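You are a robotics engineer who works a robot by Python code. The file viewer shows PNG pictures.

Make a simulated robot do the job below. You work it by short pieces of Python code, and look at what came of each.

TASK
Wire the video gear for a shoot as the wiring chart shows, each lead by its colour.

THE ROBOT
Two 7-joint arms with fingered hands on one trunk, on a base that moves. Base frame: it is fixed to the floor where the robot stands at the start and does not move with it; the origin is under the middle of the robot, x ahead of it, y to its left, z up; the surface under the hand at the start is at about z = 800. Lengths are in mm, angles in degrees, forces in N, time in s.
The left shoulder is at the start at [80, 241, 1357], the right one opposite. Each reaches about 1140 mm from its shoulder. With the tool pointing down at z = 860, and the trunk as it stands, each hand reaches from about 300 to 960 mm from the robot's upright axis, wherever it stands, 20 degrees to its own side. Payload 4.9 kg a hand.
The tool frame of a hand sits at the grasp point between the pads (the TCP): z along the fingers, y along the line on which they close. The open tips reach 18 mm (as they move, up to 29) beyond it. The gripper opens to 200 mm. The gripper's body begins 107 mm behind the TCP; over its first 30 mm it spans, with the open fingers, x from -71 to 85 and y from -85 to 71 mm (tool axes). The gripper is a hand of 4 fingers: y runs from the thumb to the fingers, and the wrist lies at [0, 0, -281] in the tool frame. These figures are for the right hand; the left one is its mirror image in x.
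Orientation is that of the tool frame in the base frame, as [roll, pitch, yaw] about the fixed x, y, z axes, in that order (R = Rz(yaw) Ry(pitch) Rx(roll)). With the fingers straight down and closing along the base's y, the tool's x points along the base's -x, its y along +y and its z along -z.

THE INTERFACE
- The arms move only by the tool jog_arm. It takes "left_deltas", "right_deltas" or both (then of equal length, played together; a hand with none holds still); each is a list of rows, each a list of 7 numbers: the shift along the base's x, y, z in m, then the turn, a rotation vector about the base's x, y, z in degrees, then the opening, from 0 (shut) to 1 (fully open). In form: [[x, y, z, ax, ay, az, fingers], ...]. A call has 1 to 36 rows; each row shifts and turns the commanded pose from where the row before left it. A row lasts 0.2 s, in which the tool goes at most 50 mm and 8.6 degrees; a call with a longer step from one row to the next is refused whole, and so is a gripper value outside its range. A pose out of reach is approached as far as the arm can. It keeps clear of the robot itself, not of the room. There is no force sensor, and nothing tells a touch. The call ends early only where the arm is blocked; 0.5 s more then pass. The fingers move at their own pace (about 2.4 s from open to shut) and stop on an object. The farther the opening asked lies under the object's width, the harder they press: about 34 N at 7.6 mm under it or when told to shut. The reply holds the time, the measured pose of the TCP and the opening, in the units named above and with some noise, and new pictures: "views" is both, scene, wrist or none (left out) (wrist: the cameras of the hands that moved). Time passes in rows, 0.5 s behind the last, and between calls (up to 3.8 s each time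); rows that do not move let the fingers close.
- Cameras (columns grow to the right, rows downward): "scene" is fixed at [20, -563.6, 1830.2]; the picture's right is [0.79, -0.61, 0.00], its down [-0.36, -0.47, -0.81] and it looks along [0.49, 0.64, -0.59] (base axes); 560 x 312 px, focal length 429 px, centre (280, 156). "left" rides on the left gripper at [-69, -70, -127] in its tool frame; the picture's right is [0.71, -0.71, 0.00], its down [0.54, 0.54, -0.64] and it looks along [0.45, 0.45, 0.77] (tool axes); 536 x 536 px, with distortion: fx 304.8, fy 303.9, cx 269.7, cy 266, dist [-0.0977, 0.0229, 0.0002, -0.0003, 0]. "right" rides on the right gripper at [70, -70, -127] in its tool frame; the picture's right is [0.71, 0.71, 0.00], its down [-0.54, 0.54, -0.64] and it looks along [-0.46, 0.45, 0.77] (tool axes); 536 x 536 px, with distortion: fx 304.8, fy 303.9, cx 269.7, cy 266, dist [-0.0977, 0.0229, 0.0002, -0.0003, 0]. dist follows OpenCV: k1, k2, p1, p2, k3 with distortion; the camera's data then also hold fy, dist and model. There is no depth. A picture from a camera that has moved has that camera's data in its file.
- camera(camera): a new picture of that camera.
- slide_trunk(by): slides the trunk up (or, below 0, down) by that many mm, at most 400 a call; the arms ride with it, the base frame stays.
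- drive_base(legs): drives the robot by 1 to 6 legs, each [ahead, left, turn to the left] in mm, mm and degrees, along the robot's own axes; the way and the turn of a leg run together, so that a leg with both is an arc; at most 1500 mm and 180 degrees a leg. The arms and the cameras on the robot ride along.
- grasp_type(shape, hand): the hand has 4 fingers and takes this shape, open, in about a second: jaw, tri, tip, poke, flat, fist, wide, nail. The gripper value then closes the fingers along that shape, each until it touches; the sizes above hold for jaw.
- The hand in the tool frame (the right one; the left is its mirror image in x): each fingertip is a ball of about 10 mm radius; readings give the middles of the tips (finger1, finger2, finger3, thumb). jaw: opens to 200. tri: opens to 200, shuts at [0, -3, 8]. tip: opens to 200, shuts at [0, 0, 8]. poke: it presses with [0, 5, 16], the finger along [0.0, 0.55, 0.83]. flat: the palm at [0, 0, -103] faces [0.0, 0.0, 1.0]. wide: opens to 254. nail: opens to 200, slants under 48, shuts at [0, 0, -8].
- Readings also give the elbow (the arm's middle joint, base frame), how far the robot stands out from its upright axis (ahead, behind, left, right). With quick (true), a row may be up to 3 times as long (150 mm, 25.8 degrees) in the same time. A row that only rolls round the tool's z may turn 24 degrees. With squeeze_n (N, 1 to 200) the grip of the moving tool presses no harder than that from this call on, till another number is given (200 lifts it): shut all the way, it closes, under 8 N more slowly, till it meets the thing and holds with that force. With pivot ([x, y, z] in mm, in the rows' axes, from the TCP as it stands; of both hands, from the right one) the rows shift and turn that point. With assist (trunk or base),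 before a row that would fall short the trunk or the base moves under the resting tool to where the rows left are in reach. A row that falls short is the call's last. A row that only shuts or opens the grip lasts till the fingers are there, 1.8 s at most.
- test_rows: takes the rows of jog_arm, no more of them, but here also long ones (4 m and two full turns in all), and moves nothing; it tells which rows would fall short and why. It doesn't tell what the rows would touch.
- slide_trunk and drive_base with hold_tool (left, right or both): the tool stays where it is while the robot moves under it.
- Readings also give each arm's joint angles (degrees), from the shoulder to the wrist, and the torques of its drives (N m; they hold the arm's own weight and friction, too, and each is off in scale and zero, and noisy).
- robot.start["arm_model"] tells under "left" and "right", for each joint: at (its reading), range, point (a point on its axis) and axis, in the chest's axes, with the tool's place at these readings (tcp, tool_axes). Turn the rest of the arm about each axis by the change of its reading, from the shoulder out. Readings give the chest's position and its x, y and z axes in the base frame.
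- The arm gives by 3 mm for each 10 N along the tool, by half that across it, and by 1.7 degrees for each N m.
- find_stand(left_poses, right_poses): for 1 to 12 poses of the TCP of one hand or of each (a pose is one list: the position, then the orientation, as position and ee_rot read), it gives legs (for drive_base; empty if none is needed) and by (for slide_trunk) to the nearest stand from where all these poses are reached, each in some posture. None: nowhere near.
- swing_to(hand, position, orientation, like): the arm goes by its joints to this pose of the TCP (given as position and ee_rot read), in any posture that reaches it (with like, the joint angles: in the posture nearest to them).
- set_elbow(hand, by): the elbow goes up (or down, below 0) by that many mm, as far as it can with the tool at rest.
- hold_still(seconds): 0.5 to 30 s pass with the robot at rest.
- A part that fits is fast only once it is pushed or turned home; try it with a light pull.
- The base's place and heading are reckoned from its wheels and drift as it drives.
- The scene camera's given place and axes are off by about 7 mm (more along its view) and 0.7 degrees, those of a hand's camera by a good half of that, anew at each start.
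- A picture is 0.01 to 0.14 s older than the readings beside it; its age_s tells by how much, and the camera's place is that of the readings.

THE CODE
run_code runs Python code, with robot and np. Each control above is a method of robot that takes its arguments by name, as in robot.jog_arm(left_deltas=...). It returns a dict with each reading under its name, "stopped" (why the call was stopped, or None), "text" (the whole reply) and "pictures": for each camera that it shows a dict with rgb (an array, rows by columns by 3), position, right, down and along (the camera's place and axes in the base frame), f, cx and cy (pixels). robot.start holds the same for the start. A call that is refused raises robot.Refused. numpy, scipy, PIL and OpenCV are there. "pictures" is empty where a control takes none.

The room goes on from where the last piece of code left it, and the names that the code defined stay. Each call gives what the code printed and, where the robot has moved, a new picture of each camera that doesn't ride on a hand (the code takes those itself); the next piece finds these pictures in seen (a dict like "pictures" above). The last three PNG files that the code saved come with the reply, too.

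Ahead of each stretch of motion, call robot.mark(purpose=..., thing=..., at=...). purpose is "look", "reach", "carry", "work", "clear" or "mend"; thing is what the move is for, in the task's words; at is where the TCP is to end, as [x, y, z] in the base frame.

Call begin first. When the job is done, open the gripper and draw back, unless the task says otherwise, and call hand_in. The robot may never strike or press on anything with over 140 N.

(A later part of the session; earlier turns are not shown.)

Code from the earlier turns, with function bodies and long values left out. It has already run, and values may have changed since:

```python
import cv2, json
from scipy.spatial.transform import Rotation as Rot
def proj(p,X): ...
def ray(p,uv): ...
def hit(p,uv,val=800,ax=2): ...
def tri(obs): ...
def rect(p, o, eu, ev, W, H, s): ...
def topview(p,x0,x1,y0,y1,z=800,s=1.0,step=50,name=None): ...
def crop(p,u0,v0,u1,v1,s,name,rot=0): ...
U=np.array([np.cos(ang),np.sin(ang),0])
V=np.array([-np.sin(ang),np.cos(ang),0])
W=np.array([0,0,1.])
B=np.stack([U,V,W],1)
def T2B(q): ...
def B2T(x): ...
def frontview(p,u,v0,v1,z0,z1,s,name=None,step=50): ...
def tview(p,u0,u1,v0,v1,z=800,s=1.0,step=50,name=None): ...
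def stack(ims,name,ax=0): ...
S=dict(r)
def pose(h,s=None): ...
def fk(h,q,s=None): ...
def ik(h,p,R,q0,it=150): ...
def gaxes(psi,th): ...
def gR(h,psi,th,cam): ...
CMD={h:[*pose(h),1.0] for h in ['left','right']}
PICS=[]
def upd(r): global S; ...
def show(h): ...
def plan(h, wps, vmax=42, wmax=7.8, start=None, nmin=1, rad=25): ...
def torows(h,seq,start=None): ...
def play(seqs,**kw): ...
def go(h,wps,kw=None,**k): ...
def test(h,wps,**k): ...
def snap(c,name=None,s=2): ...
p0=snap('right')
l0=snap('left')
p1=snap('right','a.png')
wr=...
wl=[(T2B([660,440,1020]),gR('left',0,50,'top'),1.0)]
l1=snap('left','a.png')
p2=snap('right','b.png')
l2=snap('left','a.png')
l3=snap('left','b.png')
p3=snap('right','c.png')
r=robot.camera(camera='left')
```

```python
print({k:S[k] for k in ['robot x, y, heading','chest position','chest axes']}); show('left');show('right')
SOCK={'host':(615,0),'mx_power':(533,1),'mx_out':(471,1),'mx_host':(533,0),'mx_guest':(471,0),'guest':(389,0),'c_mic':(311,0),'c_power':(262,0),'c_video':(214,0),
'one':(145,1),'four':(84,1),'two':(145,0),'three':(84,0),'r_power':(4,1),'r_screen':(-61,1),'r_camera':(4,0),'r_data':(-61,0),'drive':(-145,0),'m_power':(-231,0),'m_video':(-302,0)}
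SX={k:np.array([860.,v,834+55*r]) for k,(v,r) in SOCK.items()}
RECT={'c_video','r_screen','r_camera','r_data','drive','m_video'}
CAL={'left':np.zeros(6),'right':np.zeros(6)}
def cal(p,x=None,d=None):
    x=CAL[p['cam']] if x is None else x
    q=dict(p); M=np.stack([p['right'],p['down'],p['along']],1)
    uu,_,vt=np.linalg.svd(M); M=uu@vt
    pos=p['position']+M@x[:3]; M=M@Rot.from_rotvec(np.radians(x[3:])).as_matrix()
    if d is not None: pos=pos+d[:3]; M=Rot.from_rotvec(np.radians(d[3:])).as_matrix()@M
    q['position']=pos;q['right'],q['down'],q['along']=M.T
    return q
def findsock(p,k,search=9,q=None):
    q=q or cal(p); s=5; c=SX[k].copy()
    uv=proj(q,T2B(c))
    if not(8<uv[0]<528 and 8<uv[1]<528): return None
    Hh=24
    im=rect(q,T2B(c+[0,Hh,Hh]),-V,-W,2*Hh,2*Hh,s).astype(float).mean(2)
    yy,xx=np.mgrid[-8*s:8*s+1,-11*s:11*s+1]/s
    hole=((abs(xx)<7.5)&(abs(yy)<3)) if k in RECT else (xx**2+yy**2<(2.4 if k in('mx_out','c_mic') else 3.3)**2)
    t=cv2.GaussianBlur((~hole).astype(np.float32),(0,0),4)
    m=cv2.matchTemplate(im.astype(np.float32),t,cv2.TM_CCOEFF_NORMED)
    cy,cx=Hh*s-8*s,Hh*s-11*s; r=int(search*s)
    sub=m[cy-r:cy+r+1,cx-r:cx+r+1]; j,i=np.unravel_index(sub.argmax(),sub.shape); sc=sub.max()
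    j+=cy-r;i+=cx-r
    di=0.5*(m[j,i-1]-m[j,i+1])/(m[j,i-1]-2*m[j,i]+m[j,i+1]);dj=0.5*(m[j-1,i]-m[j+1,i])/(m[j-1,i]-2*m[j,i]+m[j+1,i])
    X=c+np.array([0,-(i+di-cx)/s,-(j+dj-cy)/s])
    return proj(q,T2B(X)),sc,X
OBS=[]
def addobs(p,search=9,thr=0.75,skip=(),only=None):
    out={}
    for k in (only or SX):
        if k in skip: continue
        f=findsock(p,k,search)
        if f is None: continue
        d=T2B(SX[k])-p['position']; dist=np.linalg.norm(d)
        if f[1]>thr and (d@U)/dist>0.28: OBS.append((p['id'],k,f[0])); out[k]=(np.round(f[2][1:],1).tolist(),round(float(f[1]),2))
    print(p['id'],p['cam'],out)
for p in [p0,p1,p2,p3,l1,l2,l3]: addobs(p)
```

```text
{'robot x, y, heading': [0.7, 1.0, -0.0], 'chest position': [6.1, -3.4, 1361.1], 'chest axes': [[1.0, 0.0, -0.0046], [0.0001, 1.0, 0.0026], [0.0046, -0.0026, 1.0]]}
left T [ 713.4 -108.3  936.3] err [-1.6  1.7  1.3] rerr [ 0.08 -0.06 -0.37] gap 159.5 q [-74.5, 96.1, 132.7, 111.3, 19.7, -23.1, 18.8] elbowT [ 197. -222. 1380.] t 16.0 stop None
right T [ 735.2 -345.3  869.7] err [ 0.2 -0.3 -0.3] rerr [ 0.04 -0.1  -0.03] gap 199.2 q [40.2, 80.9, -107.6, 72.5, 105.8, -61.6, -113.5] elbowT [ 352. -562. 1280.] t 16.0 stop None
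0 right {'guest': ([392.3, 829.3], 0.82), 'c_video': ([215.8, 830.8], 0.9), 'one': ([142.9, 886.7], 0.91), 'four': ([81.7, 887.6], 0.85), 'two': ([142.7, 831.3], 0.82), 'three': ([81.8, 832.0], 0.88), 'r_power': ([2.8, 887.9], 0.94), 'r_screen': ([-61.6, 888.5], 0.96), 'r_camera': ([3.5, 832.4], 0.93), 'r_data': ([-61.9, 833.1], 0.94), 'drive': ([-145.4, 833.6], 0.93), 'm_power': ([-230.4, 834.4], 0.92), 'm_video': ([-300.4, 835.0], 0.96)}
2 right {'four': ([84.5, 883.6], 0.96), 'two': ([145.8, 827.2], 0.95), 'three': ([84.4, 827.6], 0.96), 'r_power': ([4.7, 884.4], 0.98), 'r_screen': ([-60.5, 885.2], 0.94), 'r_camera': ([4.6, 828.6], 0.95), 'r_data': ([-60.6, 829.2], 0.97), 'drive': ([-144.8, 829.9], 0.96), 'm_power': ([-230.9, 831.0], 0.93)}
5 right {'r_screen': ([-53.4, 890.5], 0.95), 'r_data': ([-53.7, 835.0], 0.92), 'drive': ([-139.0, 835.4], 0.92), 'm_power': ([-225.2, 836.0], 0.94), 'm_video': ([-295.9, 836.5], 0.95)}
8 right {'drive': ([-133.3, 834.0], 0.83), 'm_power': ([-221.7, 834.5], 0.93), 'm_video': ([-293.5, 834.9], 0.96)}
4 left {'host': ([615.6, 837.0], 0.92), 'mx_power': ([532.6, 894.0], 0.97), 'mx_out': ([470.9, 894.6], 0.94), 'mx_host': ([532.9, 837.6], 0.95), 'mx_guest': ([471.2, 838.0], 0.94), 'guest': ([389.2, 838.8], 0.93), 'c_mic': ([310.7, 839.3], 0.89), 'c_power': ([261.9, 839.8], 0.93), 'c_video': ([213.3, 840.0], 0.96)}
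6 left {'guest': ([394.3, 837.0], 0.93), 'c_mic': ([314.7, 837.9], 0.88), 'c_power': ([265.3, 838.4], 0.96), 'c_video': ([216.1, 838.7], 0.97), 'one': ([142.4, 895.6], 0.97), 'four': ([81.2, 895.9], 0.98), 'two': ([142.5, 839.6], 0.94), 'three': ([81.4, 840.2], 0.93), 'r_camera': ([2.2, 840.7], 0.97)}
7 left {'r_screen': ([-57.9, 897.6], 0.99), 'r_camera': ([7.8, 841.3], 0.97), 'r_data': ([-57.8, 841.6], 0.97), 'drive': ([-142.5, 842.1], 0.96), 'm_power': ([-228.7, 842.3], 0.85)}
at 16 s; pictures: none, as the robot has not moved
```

```python
MOUNT={'left':np.array([-69,-70,-127.]),'right':np.array([70,-70,-127.])}
for p in [p0,p1,p2,p3,l0,l1,l2,l3]:
    M=np.stack([p['right'],p['down'],p['along']],1)
    print(p['id'],p['cam'],np.round(p['R'].T@(p['position']-p['tcp']),2),np.round(Rot.from_matrix(p['R'].T@M).as_rotvec(degrees=True),2))
from scipy.optimize import least_squares
KS=list(SX)
def ba(sp=0.4,sr=0.08,so=0.2,verbose=True):
    global SX,CAL,DP,PL
    ids=sorted({o[0] for o in OBS}); n=len(KS)
    def unpack(x):
        c={'left':x[:6],'right':x[6:12]}; u0,yaw,zl,zu=x[12:16]
        X={k:np.array([u0+yaw*1e-3*x[16+i],x[16+i],zu if SOCK[k][1] else zl]) for i,k in enumerate(KS)}
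        d={i:x[16+n+6*j:22+n+6*j] for j,i in enumerate(ids)}
        return c,X,d
    def f(x):
        c,X,d=unpack(x); qs={i:cal(PICS[i],c[PICS[i]['cam']],d[i]) for i in ids}
        r=[]
        for i in ids:
            oo=[o for o in OBS if o[0]==i]
            r.append(((proj(qs[i],T2B([X[o[1]] for o in oo]))-np.array([o[2] for o in oo]))/so).ravel())
        for h in c: r.append(c[h]/np.array([4,4,4,.5,.5,.5]))
        for i in ids: r.append(d[i]/np.array([sp]*3+[sr]*3))
        r.append(np.array([(X[a][1]-X[b][1])/0.05 for a,b in [('mx_power','mx_host'),('mx_out','mx_guest'),('one','two'),('four','three'),('r_power','r_camera'),('r_screen','r_data')]]))
        return np.concatenate(r)
    x0=np.r_[CAL['left'],CAL['right'],SX['two'][0],0,SX['two'][2],SX['one'][2],[SX[k][1] for k in KS],np.zeros(6*len(ids))]
    s=least_squares(f,x0,loss='soft_l1',f_scale=2)
    CAL,SX,DP=unpack(s.x); PL=s.x[12:16]
    sd=np.sqrt(np.diag(np.linalg.inv(s.jac.T@s.jac)))
    res=s.fun[:2*len(OBS)]*so
    print('rms px',res.std().round(3),'max',abs(res).max().round(2),'plane',PL.round(2),sd[12:16].round(2))
    for h in CAL: print(h,CAL[h].round(2),sd[:6].round(2) if h=='left' else sd[6:12].round(2))
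    if verbose:
        for i in ids: print(i,PICS[i]['cam'],DP[i].round(2))
        print({k:round(SX[k][1],1) for k in KS})
ba()
```

```text
0 right [  69.62  -69.42 -125.96] [-38.02 -15.7   43.16]
2 right [  67.85  -68.78 -127.45] [-37.89 -15.66  43.15]
5 right [  69.85  -70.78 -125.38] [-37.89 -15.8   43.1 ]
8 right [  72.11  -69.57 -126.3 ] [-37.92 -15.77  43.15]
1 left [ -68.88  -70.42 -126.3 ] [-38.04  15.74 -43.19]
4 left [ -69.95  -68.54 -127.94] [-37.98  15.61 -43.04]
6 left [ -70.18  -68.33 -127.25] [-37.87  15.77 -43.13]
7 left [ -69.19  -70.33 -126.82] [-37.96  15.52 -43.08]
rms px 0.055 max 0.15 plane [855.37  -4.46 839.22 894.3 ] [0.73 1.77 1.13 1.18]
left [ 2.78  2.32  5.77 -0.04  0.11  0.09] [0.92 1.13 1.48 0.2  0.1  0.11]
right [ 2.22 -0.29 -5.45 -0.08 -0.07  0.04] [0.78 0.83 1.59 0.07 0.09 0.11]
0 right [-0.07 -0.01  0.15  0.01 -0.01  0.06]
2 right [ 0.06  0.02 -0.08  0.04  0.   -0.03]
4 left [ 0.03 -0.16 -0.04 -0.04 -0.01 -0.04]
5 right [-0.38 -0.05 -0.11  0.02  0.05  0.07]
6 left [ 0.01  0.17  0.16  0.08 -0.01 -0.  ]
7 left [-0.04 -0.03 -0.17 -0.04  0.02  0.03]
8 right [ 0.39  0.06  0.09 -0.03 -0.05 -0.08]
{'host': np.float64(606.7), 'mx_power': np.float64(526.3), 'mx_out': np.float64(466.2), 'mx_host': np.float64(526.3), 'mx_guest': np.float64(466.2), 'guest': np.float64(385.8), 'c_mic': np.float64(308.6), 'c_power': np.float64(260.5), 'c_video': np.float64(212.4), 'one': np.float64(140.2), 'four': np.float64(80.0), 'two': np.float64(140.2), 'three': np.float64(80.0), 'r_power': np.float64(1.9), 'r_screen': np.float64(-62.3), 'r_camera': np.float64(1.9), 'r_data': np.float64(-62.3), 'drive': np.float64(-145.6), 'm_power': np.float64(-230.7), 'm_video': np.float64(-300.7)}
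at 16 s; pictures: none, as the robot has not moved
```

```python
MROT={'right':Rot.from_rotvec([-37.93,-15.73,43.14],degrees=True).as_matrix(),'left':Rot.from_rotvec([-37.93,15.73,-43.14],degrees=True).as_matrix()}
MOUNT={'left':np.array([-69.6,-69.6,-126.7]),'right':np.array([69.6,-69.6,-126.7])}
WT=0.0
def cal(p,x=None,d=None):
    x=CAL[p['cam']] if x is None else x
    q=dict(p); M=np.stack([p['right'],p['down'],p['along']],1)
    M2=p['R']@MROT[p['cam']]; pos2=p['tcp']+p['R']@MOUNT[p['cam']]
    uu,_,vt=np.linalg.svd(M*(1-WT)+M2*WT); M=uu@vt
    pos=p['position']*(1-WT)+pos2*WT+M@x[:3]; M=M@Rot.from_rotvec(np.radians(x[3:])).as_matrix()
    if d is not None: pos=pos+d[:3]; M=Rot.from_rotvec(np.radians(d[3:])).as_matrix()@M
    q['position']=pos;q['right'],q['down'],q['along']=M.T
    return q
for WT in [0,0.5,1.0]:
    print('WT',WT); ba(sp=1.0,sr=0.1,so=0.1)
    print('cost',sum((DP[i][:3]**2).sum()+(DP[i][3:]**2).sum()*100 for i in DP))
```

```text
WT 0
rms px 0.044 max 0.18 plane [855.47  -4.45 839.2  894.28] [1.12 2.23 1.64 1.67]
left [ 2.45  1.86  5.86 -0.08  0.14  0.1 ] [1.28 1.22 2.03 0.14 0.08 0.13]
right [ 2.32 -0.03 -5.33 -0.04 -0.1   0.04] [0.9  1.07 2.17 0.07 0.08 0.12]
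0 right [-0.27  0.08  0.49  0.02 -0.01  0.06]
2 right [ 0.2   0.05 -0.11  0.05  0.   -0.02]
4 left [ 0.24 -0.27 -0.45 -0.04 -0.02 -0.04]
5 right [-0.68 -0.48 -0.02  0.03  0.04  0.04]
6 left [-0.06  0.23  0.36  0.08  0.02 -0.01]
7 left [-0.21 -0.11 -0.25 -0.05  0.    0.05]
8 right [ 0.8   0.51 -0.01 -0.05 -0.03 -0.05]
{'host': np.float64(606.4), 'mx_power': np.float64(526.1), 'mx_out': np.float64(466.1), 'mx_host': np.float64(526.1), 'mx_guest': np.float64(466.1), 'guest': np.float64(385.9), 'c_mic': np.float64(308.8), 'c_power': np.float64(260.7), 'c_video': np.float64(212.6), 'one': np.float64(140.4), 'four': np.float64(80.2), 'two': np.float64(140.4), 'three': np.float64(80.2), 'r_power': np.float64(2.0), 'r_screen': np.float64(-62.2), 'r_camera': np.float64(2.0), 'r_data': np.float64(-62.2), 'drive': np.float64(-145.5), 'm_power': np.float64(-230.6), 'm_video': np.float64(-300.5)}
cost 5.888334882104339
WT 0.5
rms px 0.044 max 0.18 plane [855.28  -4.16 840.45 895.49] [1.11 2.22 1.62 1.65]
left [ 2.85  1.55  4.88 -0.11  0.11  0.13] [1.28 1.21 2.   0.14 0.08 0.13]
right [ 2.33  0.28 -5.61 -0.06 -0.08  0.07] [0.9  1.06 2.14 0.07 0.08 0.12]
0 right [-0.07  0.22  0.32  0.02 -0.02  0.05]
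2 right [ 0.08  0.08  0.08  0.03 -0.01 -0.02]
4 left [ 0.07 -0.34 -0.42 -0.03 -0.   -0.06]
5 right [-0.34 -0.42 -0.04  0.02  0.01  0.02]
6 left [-0.11  0.29  0.27  0.04  0.01 -0.01]
7 left [ 0.02 -0.13 -0.13 -0.02 -0.    0.06]
8 right [ 0.35  0.29 -0.08 -0.03 -0.01 -0.03]
{'host': np.float64(604.8), 'mx_power': np.float64(524.7), 'mx_out': np.float64(464.8), 'mx_host': np.float64(524.7), 'mx_guest': np.float64(464.8), 'guest': np.float64(384.8), 'c_mic': np.float64(307.8), 'c_power': np.float64(259.7), 'c_video': np.float64(211.7), 'one': np.float64(139.6), 'four': np.float64(79.5), 'two': np.float64(139.6), 'three': np.float64(79.5), 'r_power': np.float64(1.5), 'r_screen': np.float64(-62.6), 'r_camera': np.float64(1.5), 'r_data': np.float64(-62.6), 'drive': np.float64(-145.8), 'm_power': np.float64(-230.8), 'm_video': np.float64(-300.6)}
cost 3.0916630517622825
WT 1.0
rms px 0.045 max 0.18 plane [855.1   -3.87 841.69 896.68] [1.11 2.22 1.61 1.63]
left [ 3.23  1.23  3.93 -0.14  0.08  0.17] [1.29 1.21 1.98 0.14 0.08 0.13]
right [ 2.35  0.57 -5.85 -0.08 -0.06  0.1 ] [0.9  1.05 2.13 0.07 0.08 0.12]
0 right [ 0.14  0.37  0.14  0.03 -0.02  0.04]
2 right [-0.05  0.12  0.27  0.02 -0.01 -0.03]
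4 left [-0.1  -0.4  -0.39 -0.01  0.01 -0.08]
5 right [-0.   -0.37 -0.05 -0.   -0.01  0.  ]
6 left [-0.16  0.35  0.18  0.    0.   -0.  ]
7 left [ 0.26 -0.14 -0.01  0.   -0.01  0.07]
8 right [-0.08  0.07 -0.14 -0.01  0.   -0.01]
{'host': np.float64(603.2), 'mx_power': np.float64(523.3), 'mx_out': np.float64(463.5), 'mx_host': np.float64(523.3), 'mx_guest': np.float64(463.5), 'guest': np.float64(383.6), 'c_mic': np.float64(306.7), 'c_power': np.float64(258.7), 'c_video': np.float64(210.8), 'one': np.float64(138.8), 'four': np.float64(78.8), 'two': np.float64(138.8), 'three': np.float64(78.9), 'r_power': np.float64(0.9), 'r_screen': np.float64(-63.0), 'r_camera': np.float64(0.9), 'r_data': np.float64(-63.0), 'drive': np.float64(-146.1), 'm_power': np.float64(-231.0), 'm_video': np.float64(-300.7)}
cost 2.6726403404731696
at 16 s; pictures: none, as the robot has not moved
```

```python
from scipy import ndimage as ndi
WT=0.9; ba(sp=0.4,sr=0.08,so=0.12,verbose=False)
def Q(p): return cal(p,None,DP.get(p['id']))
# plug: pose = (u,v,z of body front centre, heading, pitch up, roll); dims L, Wd, H(None=round), tipL, tipW, tipH
DIM={'jack':dict(L=30,W=13.5,H=None,tL=28,tW=6.3,tH=None),'barrel':dict(L=28,W=11,H=None,tL=10,tW=5.5,tH=None),'mini':dict(L=26,W=10,H=None,tL=15,tW=3.5,tH=None),
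'hdmi':dict(L=28,W=21,H=11,tL=9,tW=14,tH=4.5),'usb':dict(L=26,W=18,H=9,tL=12,tW=12,tH=4.5)}
def plugR(x): return B@Rot.from_euler('ZYX',[x[3],-x[4],x[5]],degrees=True).as_matrix()
def solid(x,a,b,w,h,rounded=False):
    R=plugR(x);o=T2B(x[:3])
    if h is None:
        t=np.linspace(0,2*np.pi,32,endpoint=False); c=np.stack([np.cos(t),np.sin(t)],1)*w/2
    else: c=np.array([[1,1],[1,-1],[-1,-1],[-1,1]])*np.array([w,h])/2
    if rounded and h is None:
        pts=np.r_[np.c_[np.full(len(c),a),c],np.c_[np.full(len(c),b-w*0.45),c],np.c_[np.full(len(c),b-w*0.15),c*0.75],np.c_[np.full(len(c),b),c*0.3]]
    else: pts=np.r_[np.c_[np.full(len(c),a),c],np.c_[np.full(len(c),b),c]]
    return o+pts@R.T
def parts(x,D): return [solid(x,-D['L'],0,D['W'],D['H']),solid(x,0,D['tL'],D['tW'],D['tH'],True),solid(x,-D['L']-10,-D['L'],7,None)]
def hull(q,P3):
    uv=proj(q,P3); idx=cv2.convexHull(uv.astype(np.float32),returnPoints=False)[:,0]; return uv[idx],idx
def contour(q,x,D,usetip=True,step=1.5):
    ps=parts(x,D); hs=[hull(q,a) for a in ps]; out=[]
    for k in ([0,1] if usetip else [0]):
        h,idx=hs[k]; c=h.mean(0); acc=0
        for i in range(len(h)):
            a,b=h[i],h[(i+1)%len(h)]; L=np.linalg.norm(b-a)
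            if L<1e-6: continue
            n=np.array([b[1]-a[1],a[0]-b[0]])/L
            if n@(a-c)<0:n=-n
            while acc<L:
                t=acc/L; pt=a+t*(b-a); acc+=step
                if any(cv2.pointPolygonTest(hs[j][0].astype(np.float32),(float(pt[0]),float(pt[1])),True)>-1.5 for j in range(3) if j!=k): continue
                out.append((k,idx[i],idx[(i+1)%len(h)],t,n,pt))
            acc-=L
    return out
def fitplug(qs,x,D,free=(0,1,3),dims=(),usetip=True,rs=(4,2.5,1.5,1.5),masks=None,prior=None):
    x=np.array(x,float);D=dict(D);free=list(free)
    ims=[cv2.GaussianBlur(q['rgb'].astype(np.float32),(0,0),0.6) for q in qs]
    for r in rs:
        data=[]
        for qi,(q,im) in enumerate(zip(qs,ims)):
            cs=contour(q,x,D,usetip)
            if masks and masks[qi] is not None: cs=[c for c in cs if not masks[qi][int(np.clip(round(c[5][1]),0,535)),int(np.clip(round(c[5][0]),0,535))]]
            if not cs: data.append(None);continue
            pt=np.array([c[5] for c in cs]);n=np.array([c[4] for c in cs]); ts=np.arange(-r-.5,r+.51,0.125)
            xy=pt[:,None]+ts[None,:,None]*n[:,None]
            pr=np.stack([ndi.map_coordinates(im[...,k],[xy[...,1],xy[...,0]],order=3,mode='nearest') for k in range(3)],-1)
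            g=np.linalg.norm(pr[:,8:]-pr[:,:-8],axis=-1); j=g.argmax(1); gm=g.max(1)
            ok=(j>0)&(j<g.shape[1]-1)&(gm>5)
            tgt=pt+n*ts[4:-4][j][:,None]
            data.append((cs,tgt,n,ok*np.sqrt(np.minimum(gm/25,1))))
        def un(y):
            x2=x.copy();x2[free]=y[:len(free)];D2=dict(D)
            for k,v in zip(dims,y[len(free):]):D2[k]=v
            return x2,D2
        y0=np.r_[x[free],[D[k] for k in dims]]
        def f(y):
            x2,D2=un(y);ps=parts(x2,D2);rr=[]
            for q,d in zip(qs,data):
                if d is None: continue
                uv=[proj(q,a) for a in ps[:2]]
                pt=np.array([uv[c[0]][c[1]]*(1-c[3])+uv[c[0]][c[2]]*c[3] for c in d[0]])
                rr.append(((pt-d[1])*d[2]).sum(1)*d[3])
            rr.append((y-y0)*0.05)
            if prior is not None: rr.append(np.atleast_1d(prior(x2)))
            return np.concatenate(rr)
        s=least_squares(f,y0,loss='cauchy',f_scale=0.5); x,D=un(s.x)
    return x,D,float(np.sqrt(np.mean(s.fun**2)))
def overlay(q,items,c=None,half=40,s=6,pts=()):
    c=proj(q,T2B(items[0][0][:3])) if c is None else c
    u0,v0=int(c[0])-half,int(c[1])-half
    Mx=np.array([[s,0,-(u0-0.5)*s-0.5],[0,s,-(v0-0.5)*s-0.5]],float)
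    im=cv2.warpAffine(q['rgb'],Mx,(2*half*s,2*half*s),flags=cv2.INTER_CUBIC)
    tr=lambda uv:np.round((uv@Mx[:,:2].T+Mx[:,2])*16).astype(np.int32)
    for x,D in items:
        for a in parts(x,D)[:2]: cv2.polylines(im,[tr(hull(q,a)[0])],True,(0,255,0),1,cv2.LINE_AA,4)
    for X in pts: cv2.drawMarker(im,tuple(int(a) for a in tr(proj(q,X))//16),(255,0,255),0,12,1)
    return im
Xa,e=tri([(Q(p1),(648.5/2-.25,361/2-.25)),(Q(p3),(460/2-.25,607/2-.25)),(Q(l3),(585.5/2-.25,407/2-.25))]); print(B2T(Xa),e)
qs=[Q(p) for p in (p0,p1,p3,l3)]
xr,Dr,e=fitplug(qs,[*B2T(Xa),2,0,0],DIM['jack'],free=(0,1,2,3,4),dims=('L','W','tL','tW'));print(xr.round(2),Dr,e)
stack([overlay(q,[(xr,Dr)],half=32) for q in qs],'a.png',1)
```

```text
rms px 0.047 max 0.18 plane [855.05  -3.06 841.73 896.74] [0.66 1.6  0.98 1.01]
left [ 3.5   1.3   3.75 -0.13  0.08  0.21] [0.78 0.85 1.24 0.14 0.07 0.1 ]
right [ 2.57  0.43 -6.31 -0.09 -0.07  0.13] [0.58 0.69 1.37 0.06 0.07 0.1 ]
[ 803.78024678 -134.60278073  808.69530674] [array([-0.3,  0.4]), array([-0.9,  0.5]), array([0.4, 0.8])]
[ 8.0083e+02 -1.3359e+02  8.0824e+02  3.6900e+00 -3.9000e-01  0.0000e+00] {'L': np.float64(26.512393767313398), 'W': np.float64(13.540365566382171), 'H': None, 'tL': np.float64(30.535348189625562), 'tW': np.float64(6.723832113423909), 'tH': None} 0.22890446511044749
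at 16 s; pictures: a.png
```

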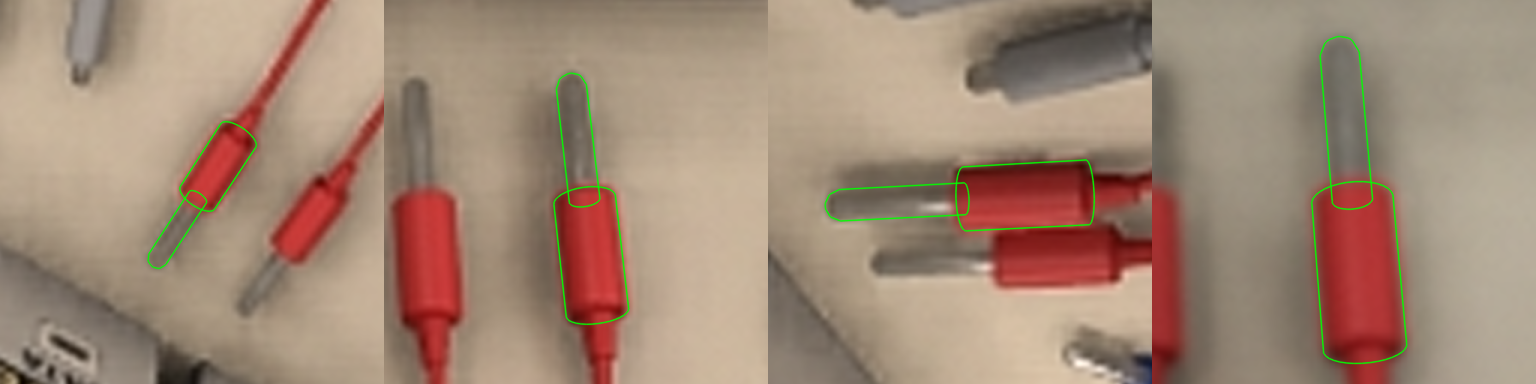

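```python
np.set_printoptions(suppress=True,linewidth=160)
DIM['jack'].update(L=27,W=13.6,tL=30.3,tW=6.5)
ZT=801.3
def g_of_gap(gap): return ((gap+20)/2**.5-10)*2/200
def tcp_for(pinch,psi,th,gap):
    f,l,z,s=gaxes(psi,th); return np.array(pinch)-8*z+(gap/2+10)*s
def pinchpt(x,back,zp):
    f=gaxes(x[3],0)[0]; P_=T2B(x[:3])-back*f; P_[2]=zp; return P_
TH=52
pp=pinchpt(xr,23,ZT+10.5)
robot.mark(purpose="reach", thing="red lead's plug", at=[float(a) for a in tcp_for(pp,xr[3],TH,13.6)])
Rg=gR('left',xr[3],TH,'top')
go('left',[(tcp_for(pp+[0,0,24]-8*U,xr[3],TH,21),Rg,g_of_gap(21))],nmin=9)
print(S['left_fingertips'])
l5=snap('left','a.png'); p5=snap('right'); crop(p5,150,250,400,420,6,'b.png',rot=180)
s2=snap('scene'); crop(s2,290,180,410,280,8,'c.png')
```

```text
left T [ 774.8 -135.4  856.9] err [-1.4 -0.8  0. ] rerr [ 0.08  0.28 -0.18] gap 43.5 q [-67.0, 87.7, 132.7, 92.5, 21.4, -12.4, 19.2] elbowT [ 252. -200. 1314.] t 18.3 stop None
[[-30.6, -0.4, 7.4], [-0.2, 31.1, 7.8], [31.5, -0.5, 7.2], [-0.5, -32.5, 7.5]]
at 18 s; pictures: scene, a.png, b.png, c.png
```

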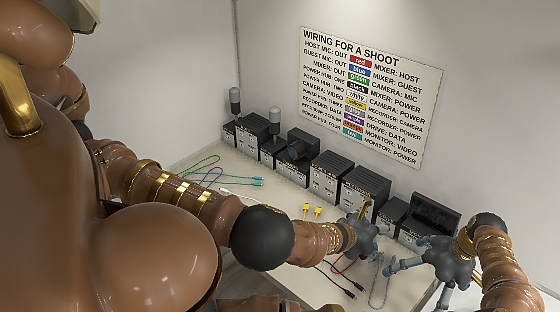

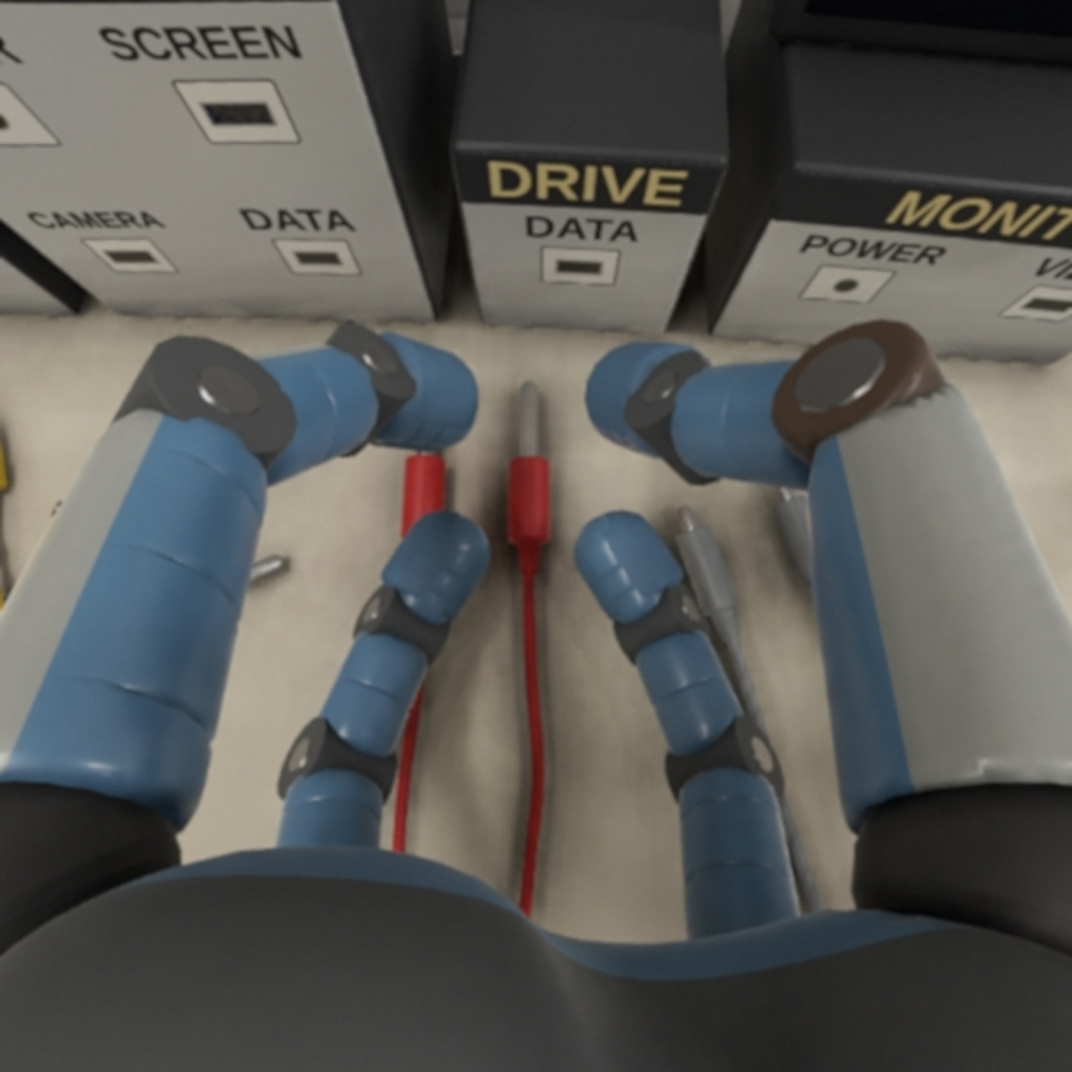

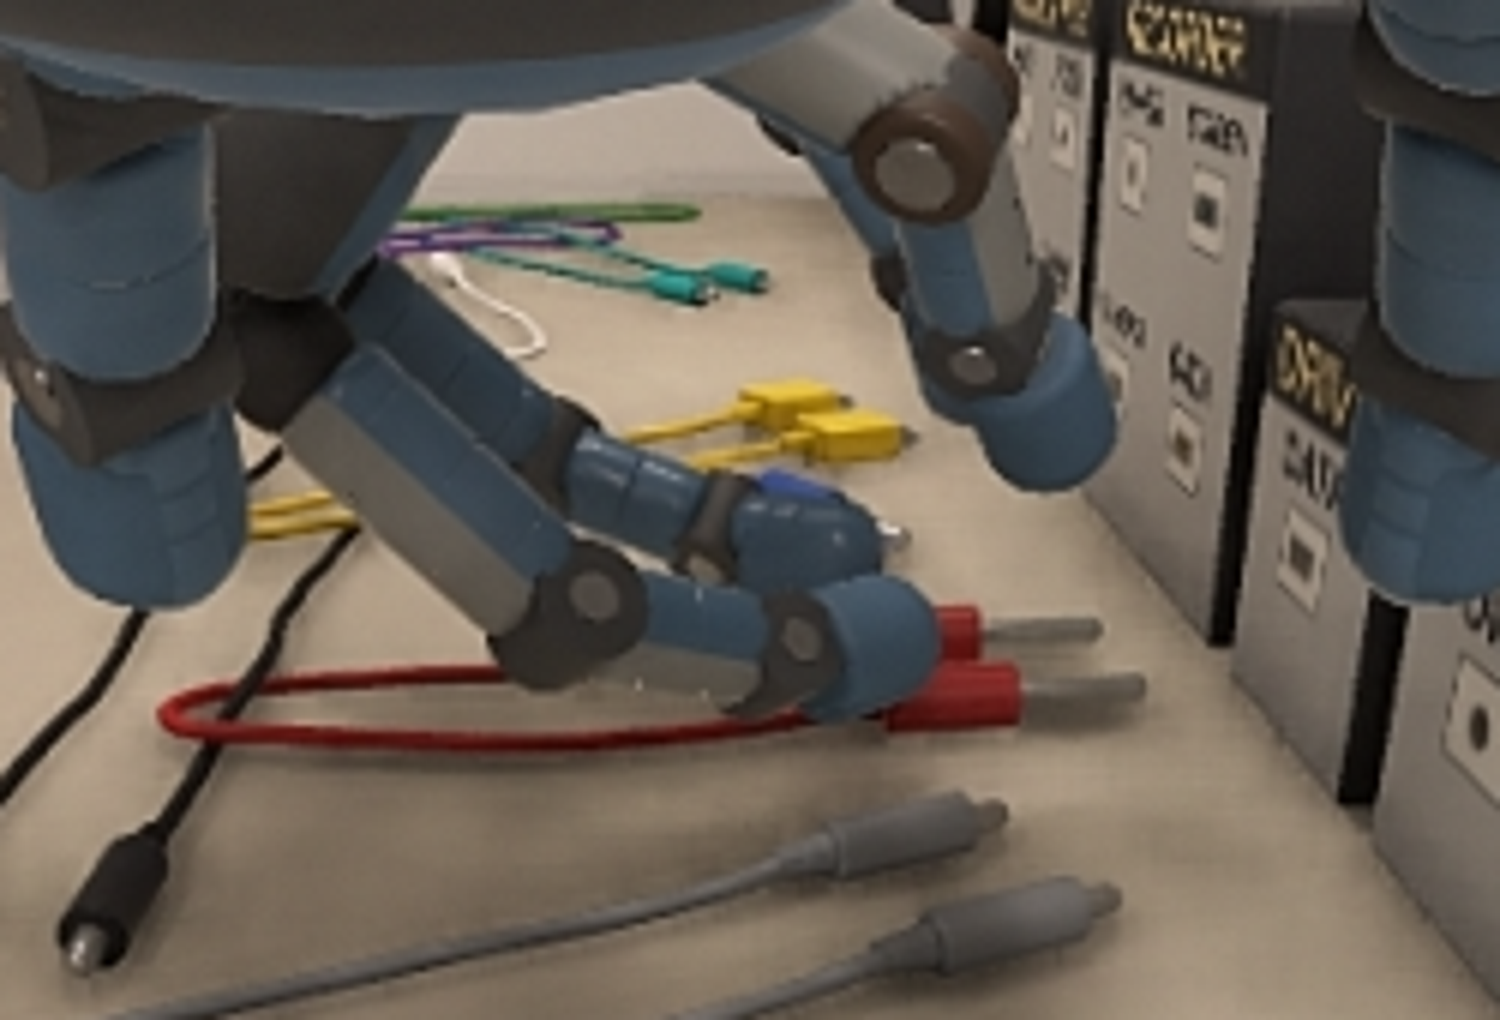

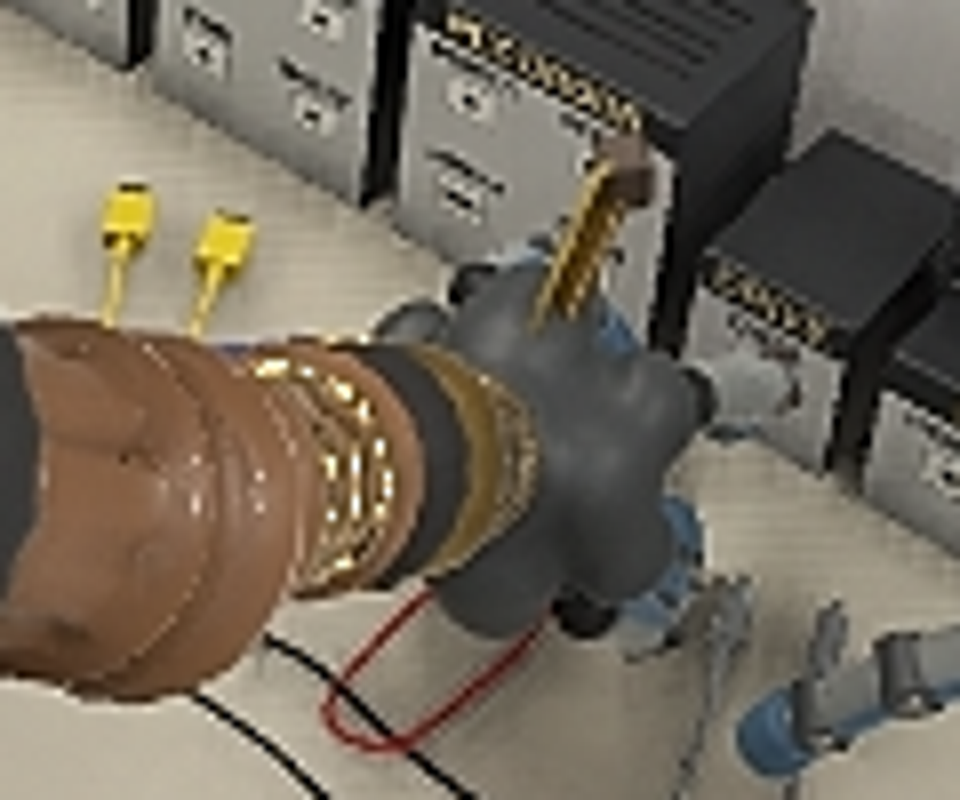

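```python
addobs(l5,search=4); addobs(p5,search=4); ba(sp=0.4,sr=0.08,so=0.12,verbose=False)
f,l,z,s=gaxes(xr[3],TH); tcp=l5['tcp']; q=Q(p5)
def onplane(X,Y,rad):
    uv=(400-X/6-.5,420-Y/6-.5); d=ray(q,uv); n=np.cross(rad,z); t=((tcp-q['position'])@n)/(d@n); P_=q['position']+t*d
    return np.round([(P_-tcp)@rad,(P_-tcp)@z],1),np.round(B2T(P_),1)
for nm,X,Y in [('base',290,365),('pip',565,615),('dip',790,655),('tip',880,640),('tipend',938,640),('tiplow',860,715)]: print(nm,onplane(X,Y,(-s-l)/2**.5))
for nm,X,Y in [('pip',935,125),('dip',985,340),('tip',1045,425),('tipend',1075,483)]: print(nm,onplane(X,Y,(s-l)/2**.5))
def tipsB(p): return p['tcp']+p['tips']@p['R'].T
print(B2T(tipsB(l5)))
def circles(q,Xs,r,c,half,s_):
    im=overlay(q,[],c=c,half=half,s=s_)
    for X in Xs:
        uv=(proj(q,X)-np.array([int(c[0])-half,int(c[1])-half])+.5)*s_-.5; rr=r/np.linalg.norm(X-q['position'])*q['f']*s_
        cv2.circle(im,(int(uv[0]),int(uv[1])),int(rr),(0,255,0),1,cv2.LINE_AA)
    return im
stack([circles(Q(l5),tipsB(l5),10,(268,235),80,5),circles(q,tipsB(l5),10,(260,330),50,8)[::-1,::-1]],'a.png',1)
xr,_,e=fitplug([Q(p) for p in (p1,p3,l3,l5)],xr,DIM['jack'],free=(0,1,2,3,4),dims=('L','W','tL','tW'));print(xr.round(2),_,e)
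```

```text
19 left {'r_screen': ([-63.8, 897.3], 0.98), 'r_camera': ([0.1, 842.3], 0.98), 'r_data': ([-63.8, 842.3], 0.96), 'drive': ([-146.7, 842.3], 0.97), 'm_power': ([-231.7, 842.5], 0.96)}
20 right {'r_screen': ([-64.0, 896.5], 0.94), 'r_data': ([-64.3, 841.7], 0.9), 'drive': ([-146.8, 841.9], 0.89), 'm_power': ([-231.3, 841.9], 0.93), 'm_video': ([-301.1, 841.9], 0.96)}
rms px 0.048 max 0.17 plane [855.04  -2.74 842.01 896.97] [0.61 1.4  0.94 0.97]
left [ 3.45  1.61  3.75 -0.06  0.07  0.22] [0.65 0.64 1.17 0.11 0.06 0.09]
right [ 2.63  0.42 -6.62 -0.11 -0.07  0.14] [0.56 0.66 1.3  0.05 0.07 0.09]
base (array([  56.3, -108.3]), array([ 667.7, -182.2,  892.2]))
pip (array([ 67.5, -48.9]), array([ 710. , -187.4,  849.4]))
dip (array([48.4, -7.2]), array([ 750.3, -171.4,  834.3]))
tip (array([34.1,  9.1]), array([ 768.7, -160. ,  832.3]))
tipend (array([26.1, 21. ]), array([ 781.1, -153.6,  829.4]))
tiplow (array([50.7, 10.7]), array([ 763.4, -172.1,  822.1]))
pip (array([ 73.1, -49.4]), array([ 771. , -187.5,  928. ]))
dip (array([ 44., -14.]), array([ 784.9, -166. ,  890.1]))
tip (array([37. ,  6.9]), array([ 797.9, -160.2,  873.3]))
tipend (array([30.1, 21. ]), array([ 805.7, -154.8,  860.7]))
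[[ 792.79609026 -112.96583315  869.56005265]
 [ 765.99457555 -113.77210873  834.95371322]
 [ 768.22254216 -158.47992376  835.19337854]
 [ 796.44311823 -156.80853353  870.53309473]]
[ 800.92 -133.46  808.61    3.41   -0.54    0.  ] {'L': np.float64(27.180945198745476), 'W': np.float64(13.527018259359181), 'H': None, 'tL': np.float64(30.47169856541592), 'tW': np.float64(6.137382051950931), 'tH': None} 0.2993342878565071
at 18 s; pictures: a.png
```

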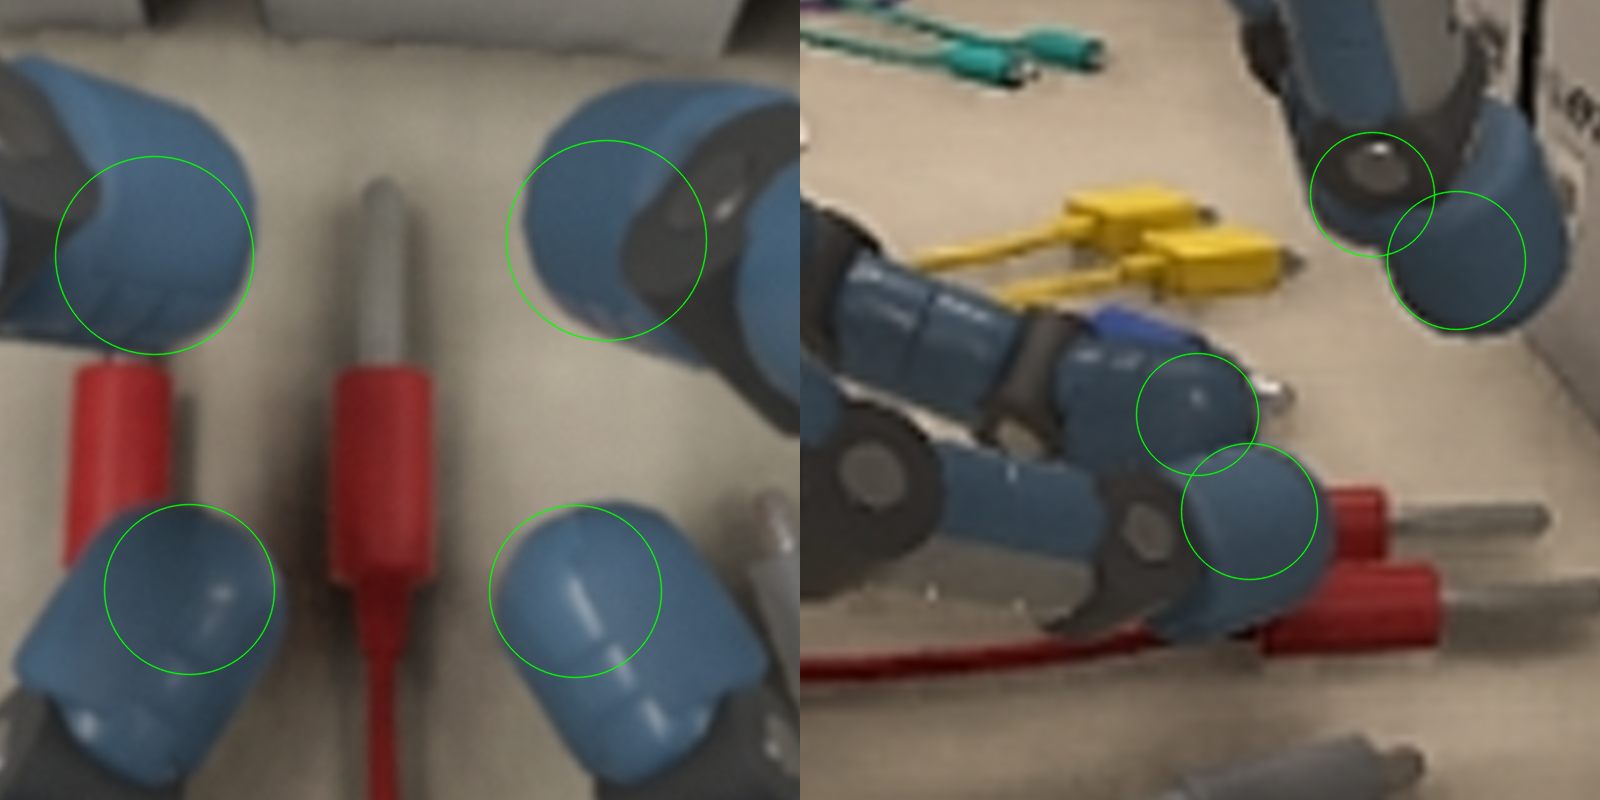

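```python
ZT=801.7; TH=54
pp=pinchpt(xr,23.5,ZT+11.5)
Rg=gR('left',xr[3],TH,'top')
err=pose('left')[0]-CMD['left'][0]
go('left',[(tcp_for(pp,xr[3],TH,13.6)-err*0.7,Rg,None)],nmin=4)
print(S['left_fingertips'],S['left_joint torques'])
l6=snap('left'); crop(l6,168,130,368,330,5,'a.png'); p6=snap('right'); crop(p6,190,260,350,370,8,'b.png',rot=180)
print(B2T(tipsB(l6)).round(1), B2T(pp))
```

```text
left T [ 781.1 -135.5  833.6] err [-0.7 -1.4  2.1] rerr [-0.08  0.06 -0.15] gap 38.4 q [-68.3, 82.1, 130.4, 89.2, 25.2, -12.1, 20.9] elbowT [ 244. -201. 1273.] t 19.6 stop None
[[-28.7, 0.5, 8.1], [-0.9, 26.3, 7.3], [28.9, 0.1, 8.3], [0.3, -29.9, 8.2]] [0.86, 44.76, -8.35, -2.11, 0.1, 0.18, 0.23]
[[ 798.2 -113.9  844.9]
 [ 775.4 -116.6  814.8]
 [ 776.9 -156.2  812.2]
 [ 801.3 -155.8  845.7]] [ 777.46287422 -134.85791377  813.2       ]
at 20 s; pictures: scene, a.png, b.png
```

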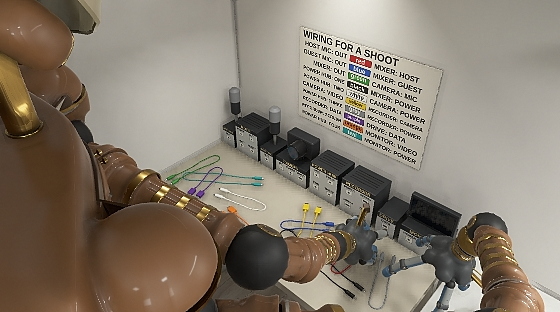

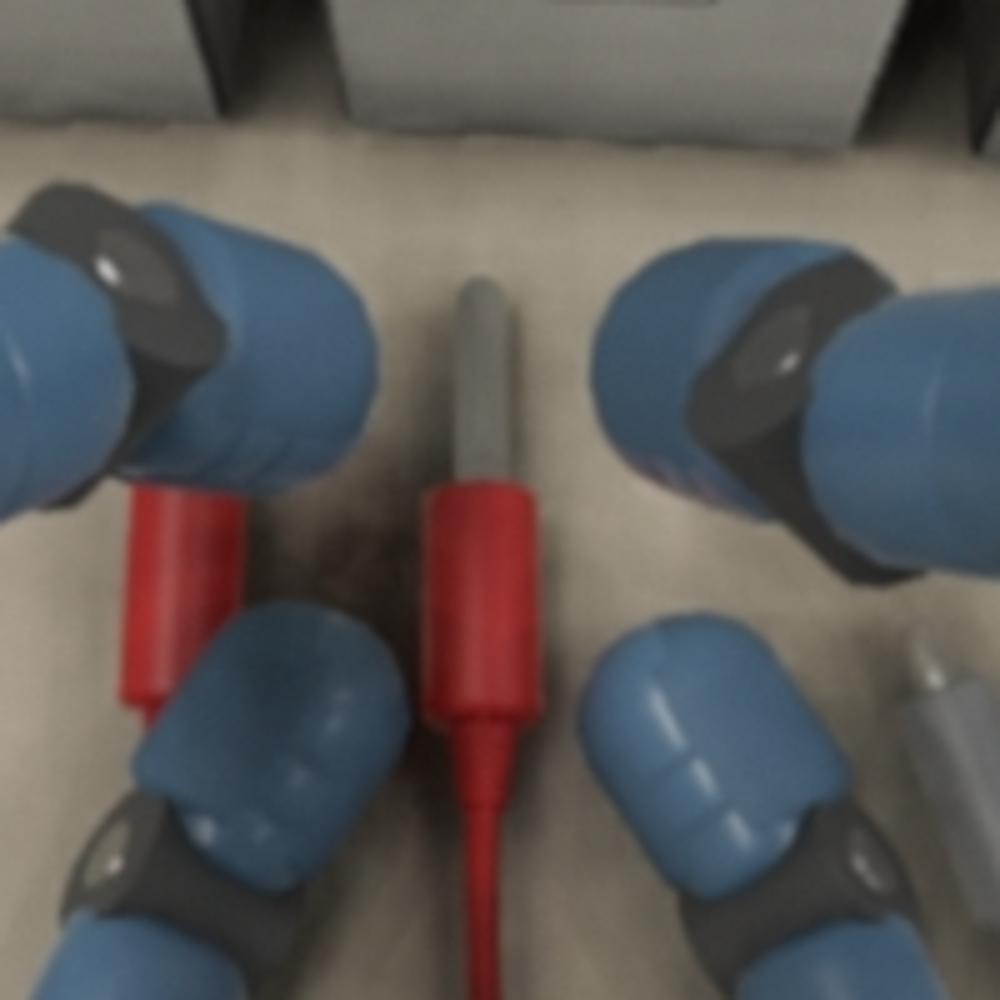

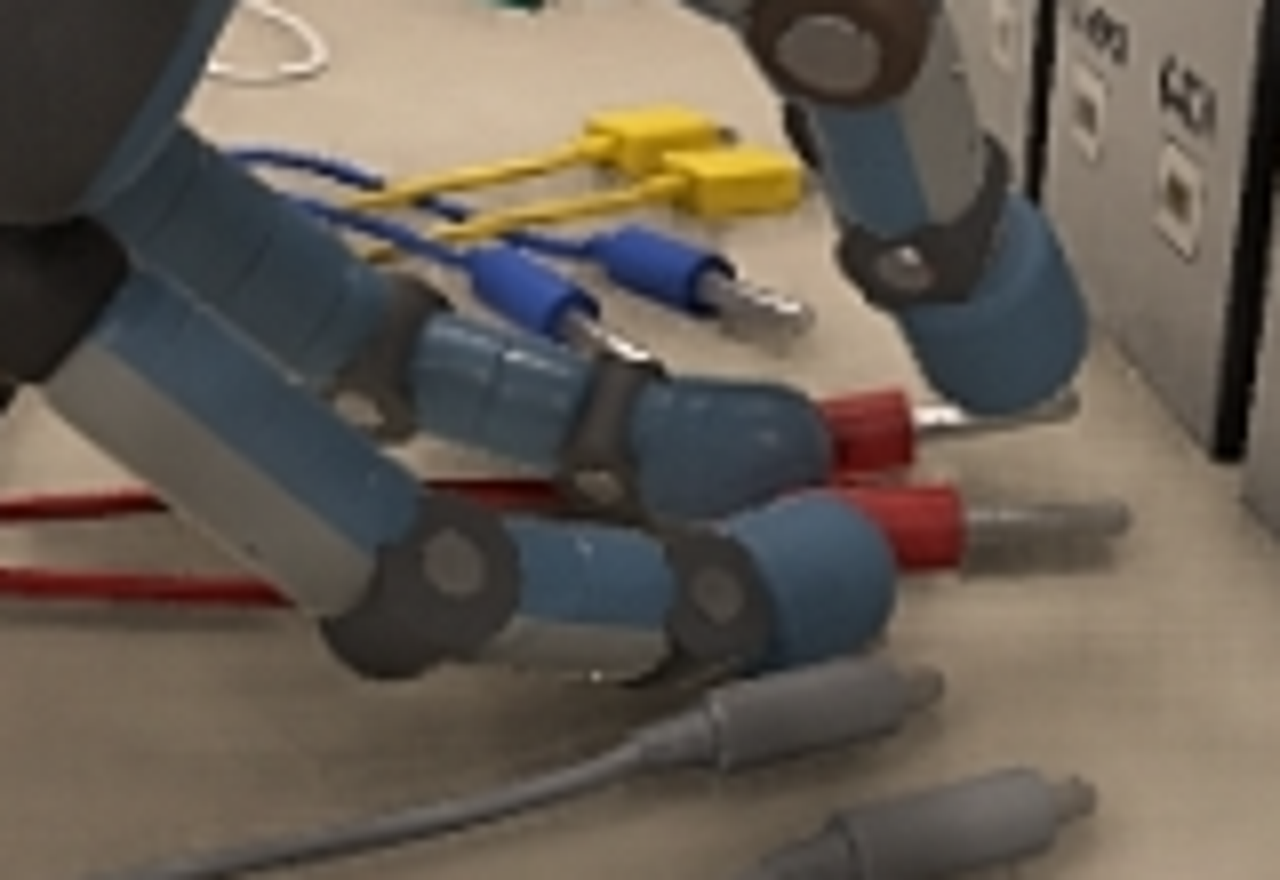

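```python
c=CMD['left']
play({'left':[(c[0]+T2B([0,0.7,-0.7]),c[1],0.095),(c[0]+T2B([0,0.7,-0.7]),c[1],0.095)]})
print(S['left_fingertips'],S['left_joint torques'])
l7=snap('left'); p7=snap('right'); print(B2T(tipsB(l7)).round(1))
robot.mark(purpose="carry", thing="red lead's plug", at=[float(a) for a in T2B([840,604,858])])
go('left',[(CMD['left'][0]+T2B([-5,0,30]),None,None)],nmin=4)
print(S['left_fingertips'],S['left_joint torques'])
l8=snap('left'); p8=snap('right'); print(B2T(tipsB(l8)).round(1))
stack([overlay(l7,[],c=(268,235),half=70,s=5),overlay(l8,[],c=(268,235),half=70,s=5)],'a.png',1)
stack([overlay(p7,[],c=(260,320),half=60,s=6)[::-1,::-1],overlay(p8,[],c=(260,330),half=60,s=6)[::-1,::-1]],'b.png',1)
```

```text
left T [ 782.1 -133.6  832.1] err [ 0.2 -0.2  1.3] rerr [-0.08  0.06 -0.15] gap 18.5 q [-68.3, 81.8, 130.4, 89.2, 25.4, -12.4, 21.0] elbowT [ 239. -197. 1268.] t 21.4 stop None
[[-17.6, -1.0, 8.2], [0.1, 17.9, 7.9], [17.4, 0.6, 7.6], [-0.4, -19.5, 7.8]] [0.98, 44.21, -9.98, -1.55, 0.21, -0.02, 0.12]
[[ 795.8 -121.   837.9]
 [ 780.3 -121.1  817.1]
 [ 781.4 -145.5  817.4]
 [ 797.4 -146.2  838.9]]
left T [ 776.5 -132.   860.1] err [-0.4  1.4 -0.7] rerr [-0.08  0.06 -0.15] gap 19.0 q [-68.8, 85.7, 131.0, 93.0, 23.3, -13.4, 20.4] elbowT [ 240. -204. 1300.] t 22.8 stop None
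[[-19.3, -0.7, 7.9], [-0.3, 19.8, 7.9], [18.5, -0.5, 8.1], [-0.4, -19.5, 7.8]] [0.72, 46.43, -9.88, -2.37, 0.28, -0.17, 0.08]
[[ 790.4 -118.   866.9]
 [ 773.9 -117.9  844.3]
 [ 776.3 -145.5  845.1]
 [ 791.8 -144.6  866.9]]
at 23 s; pictures: scene, a.png, b.png
```

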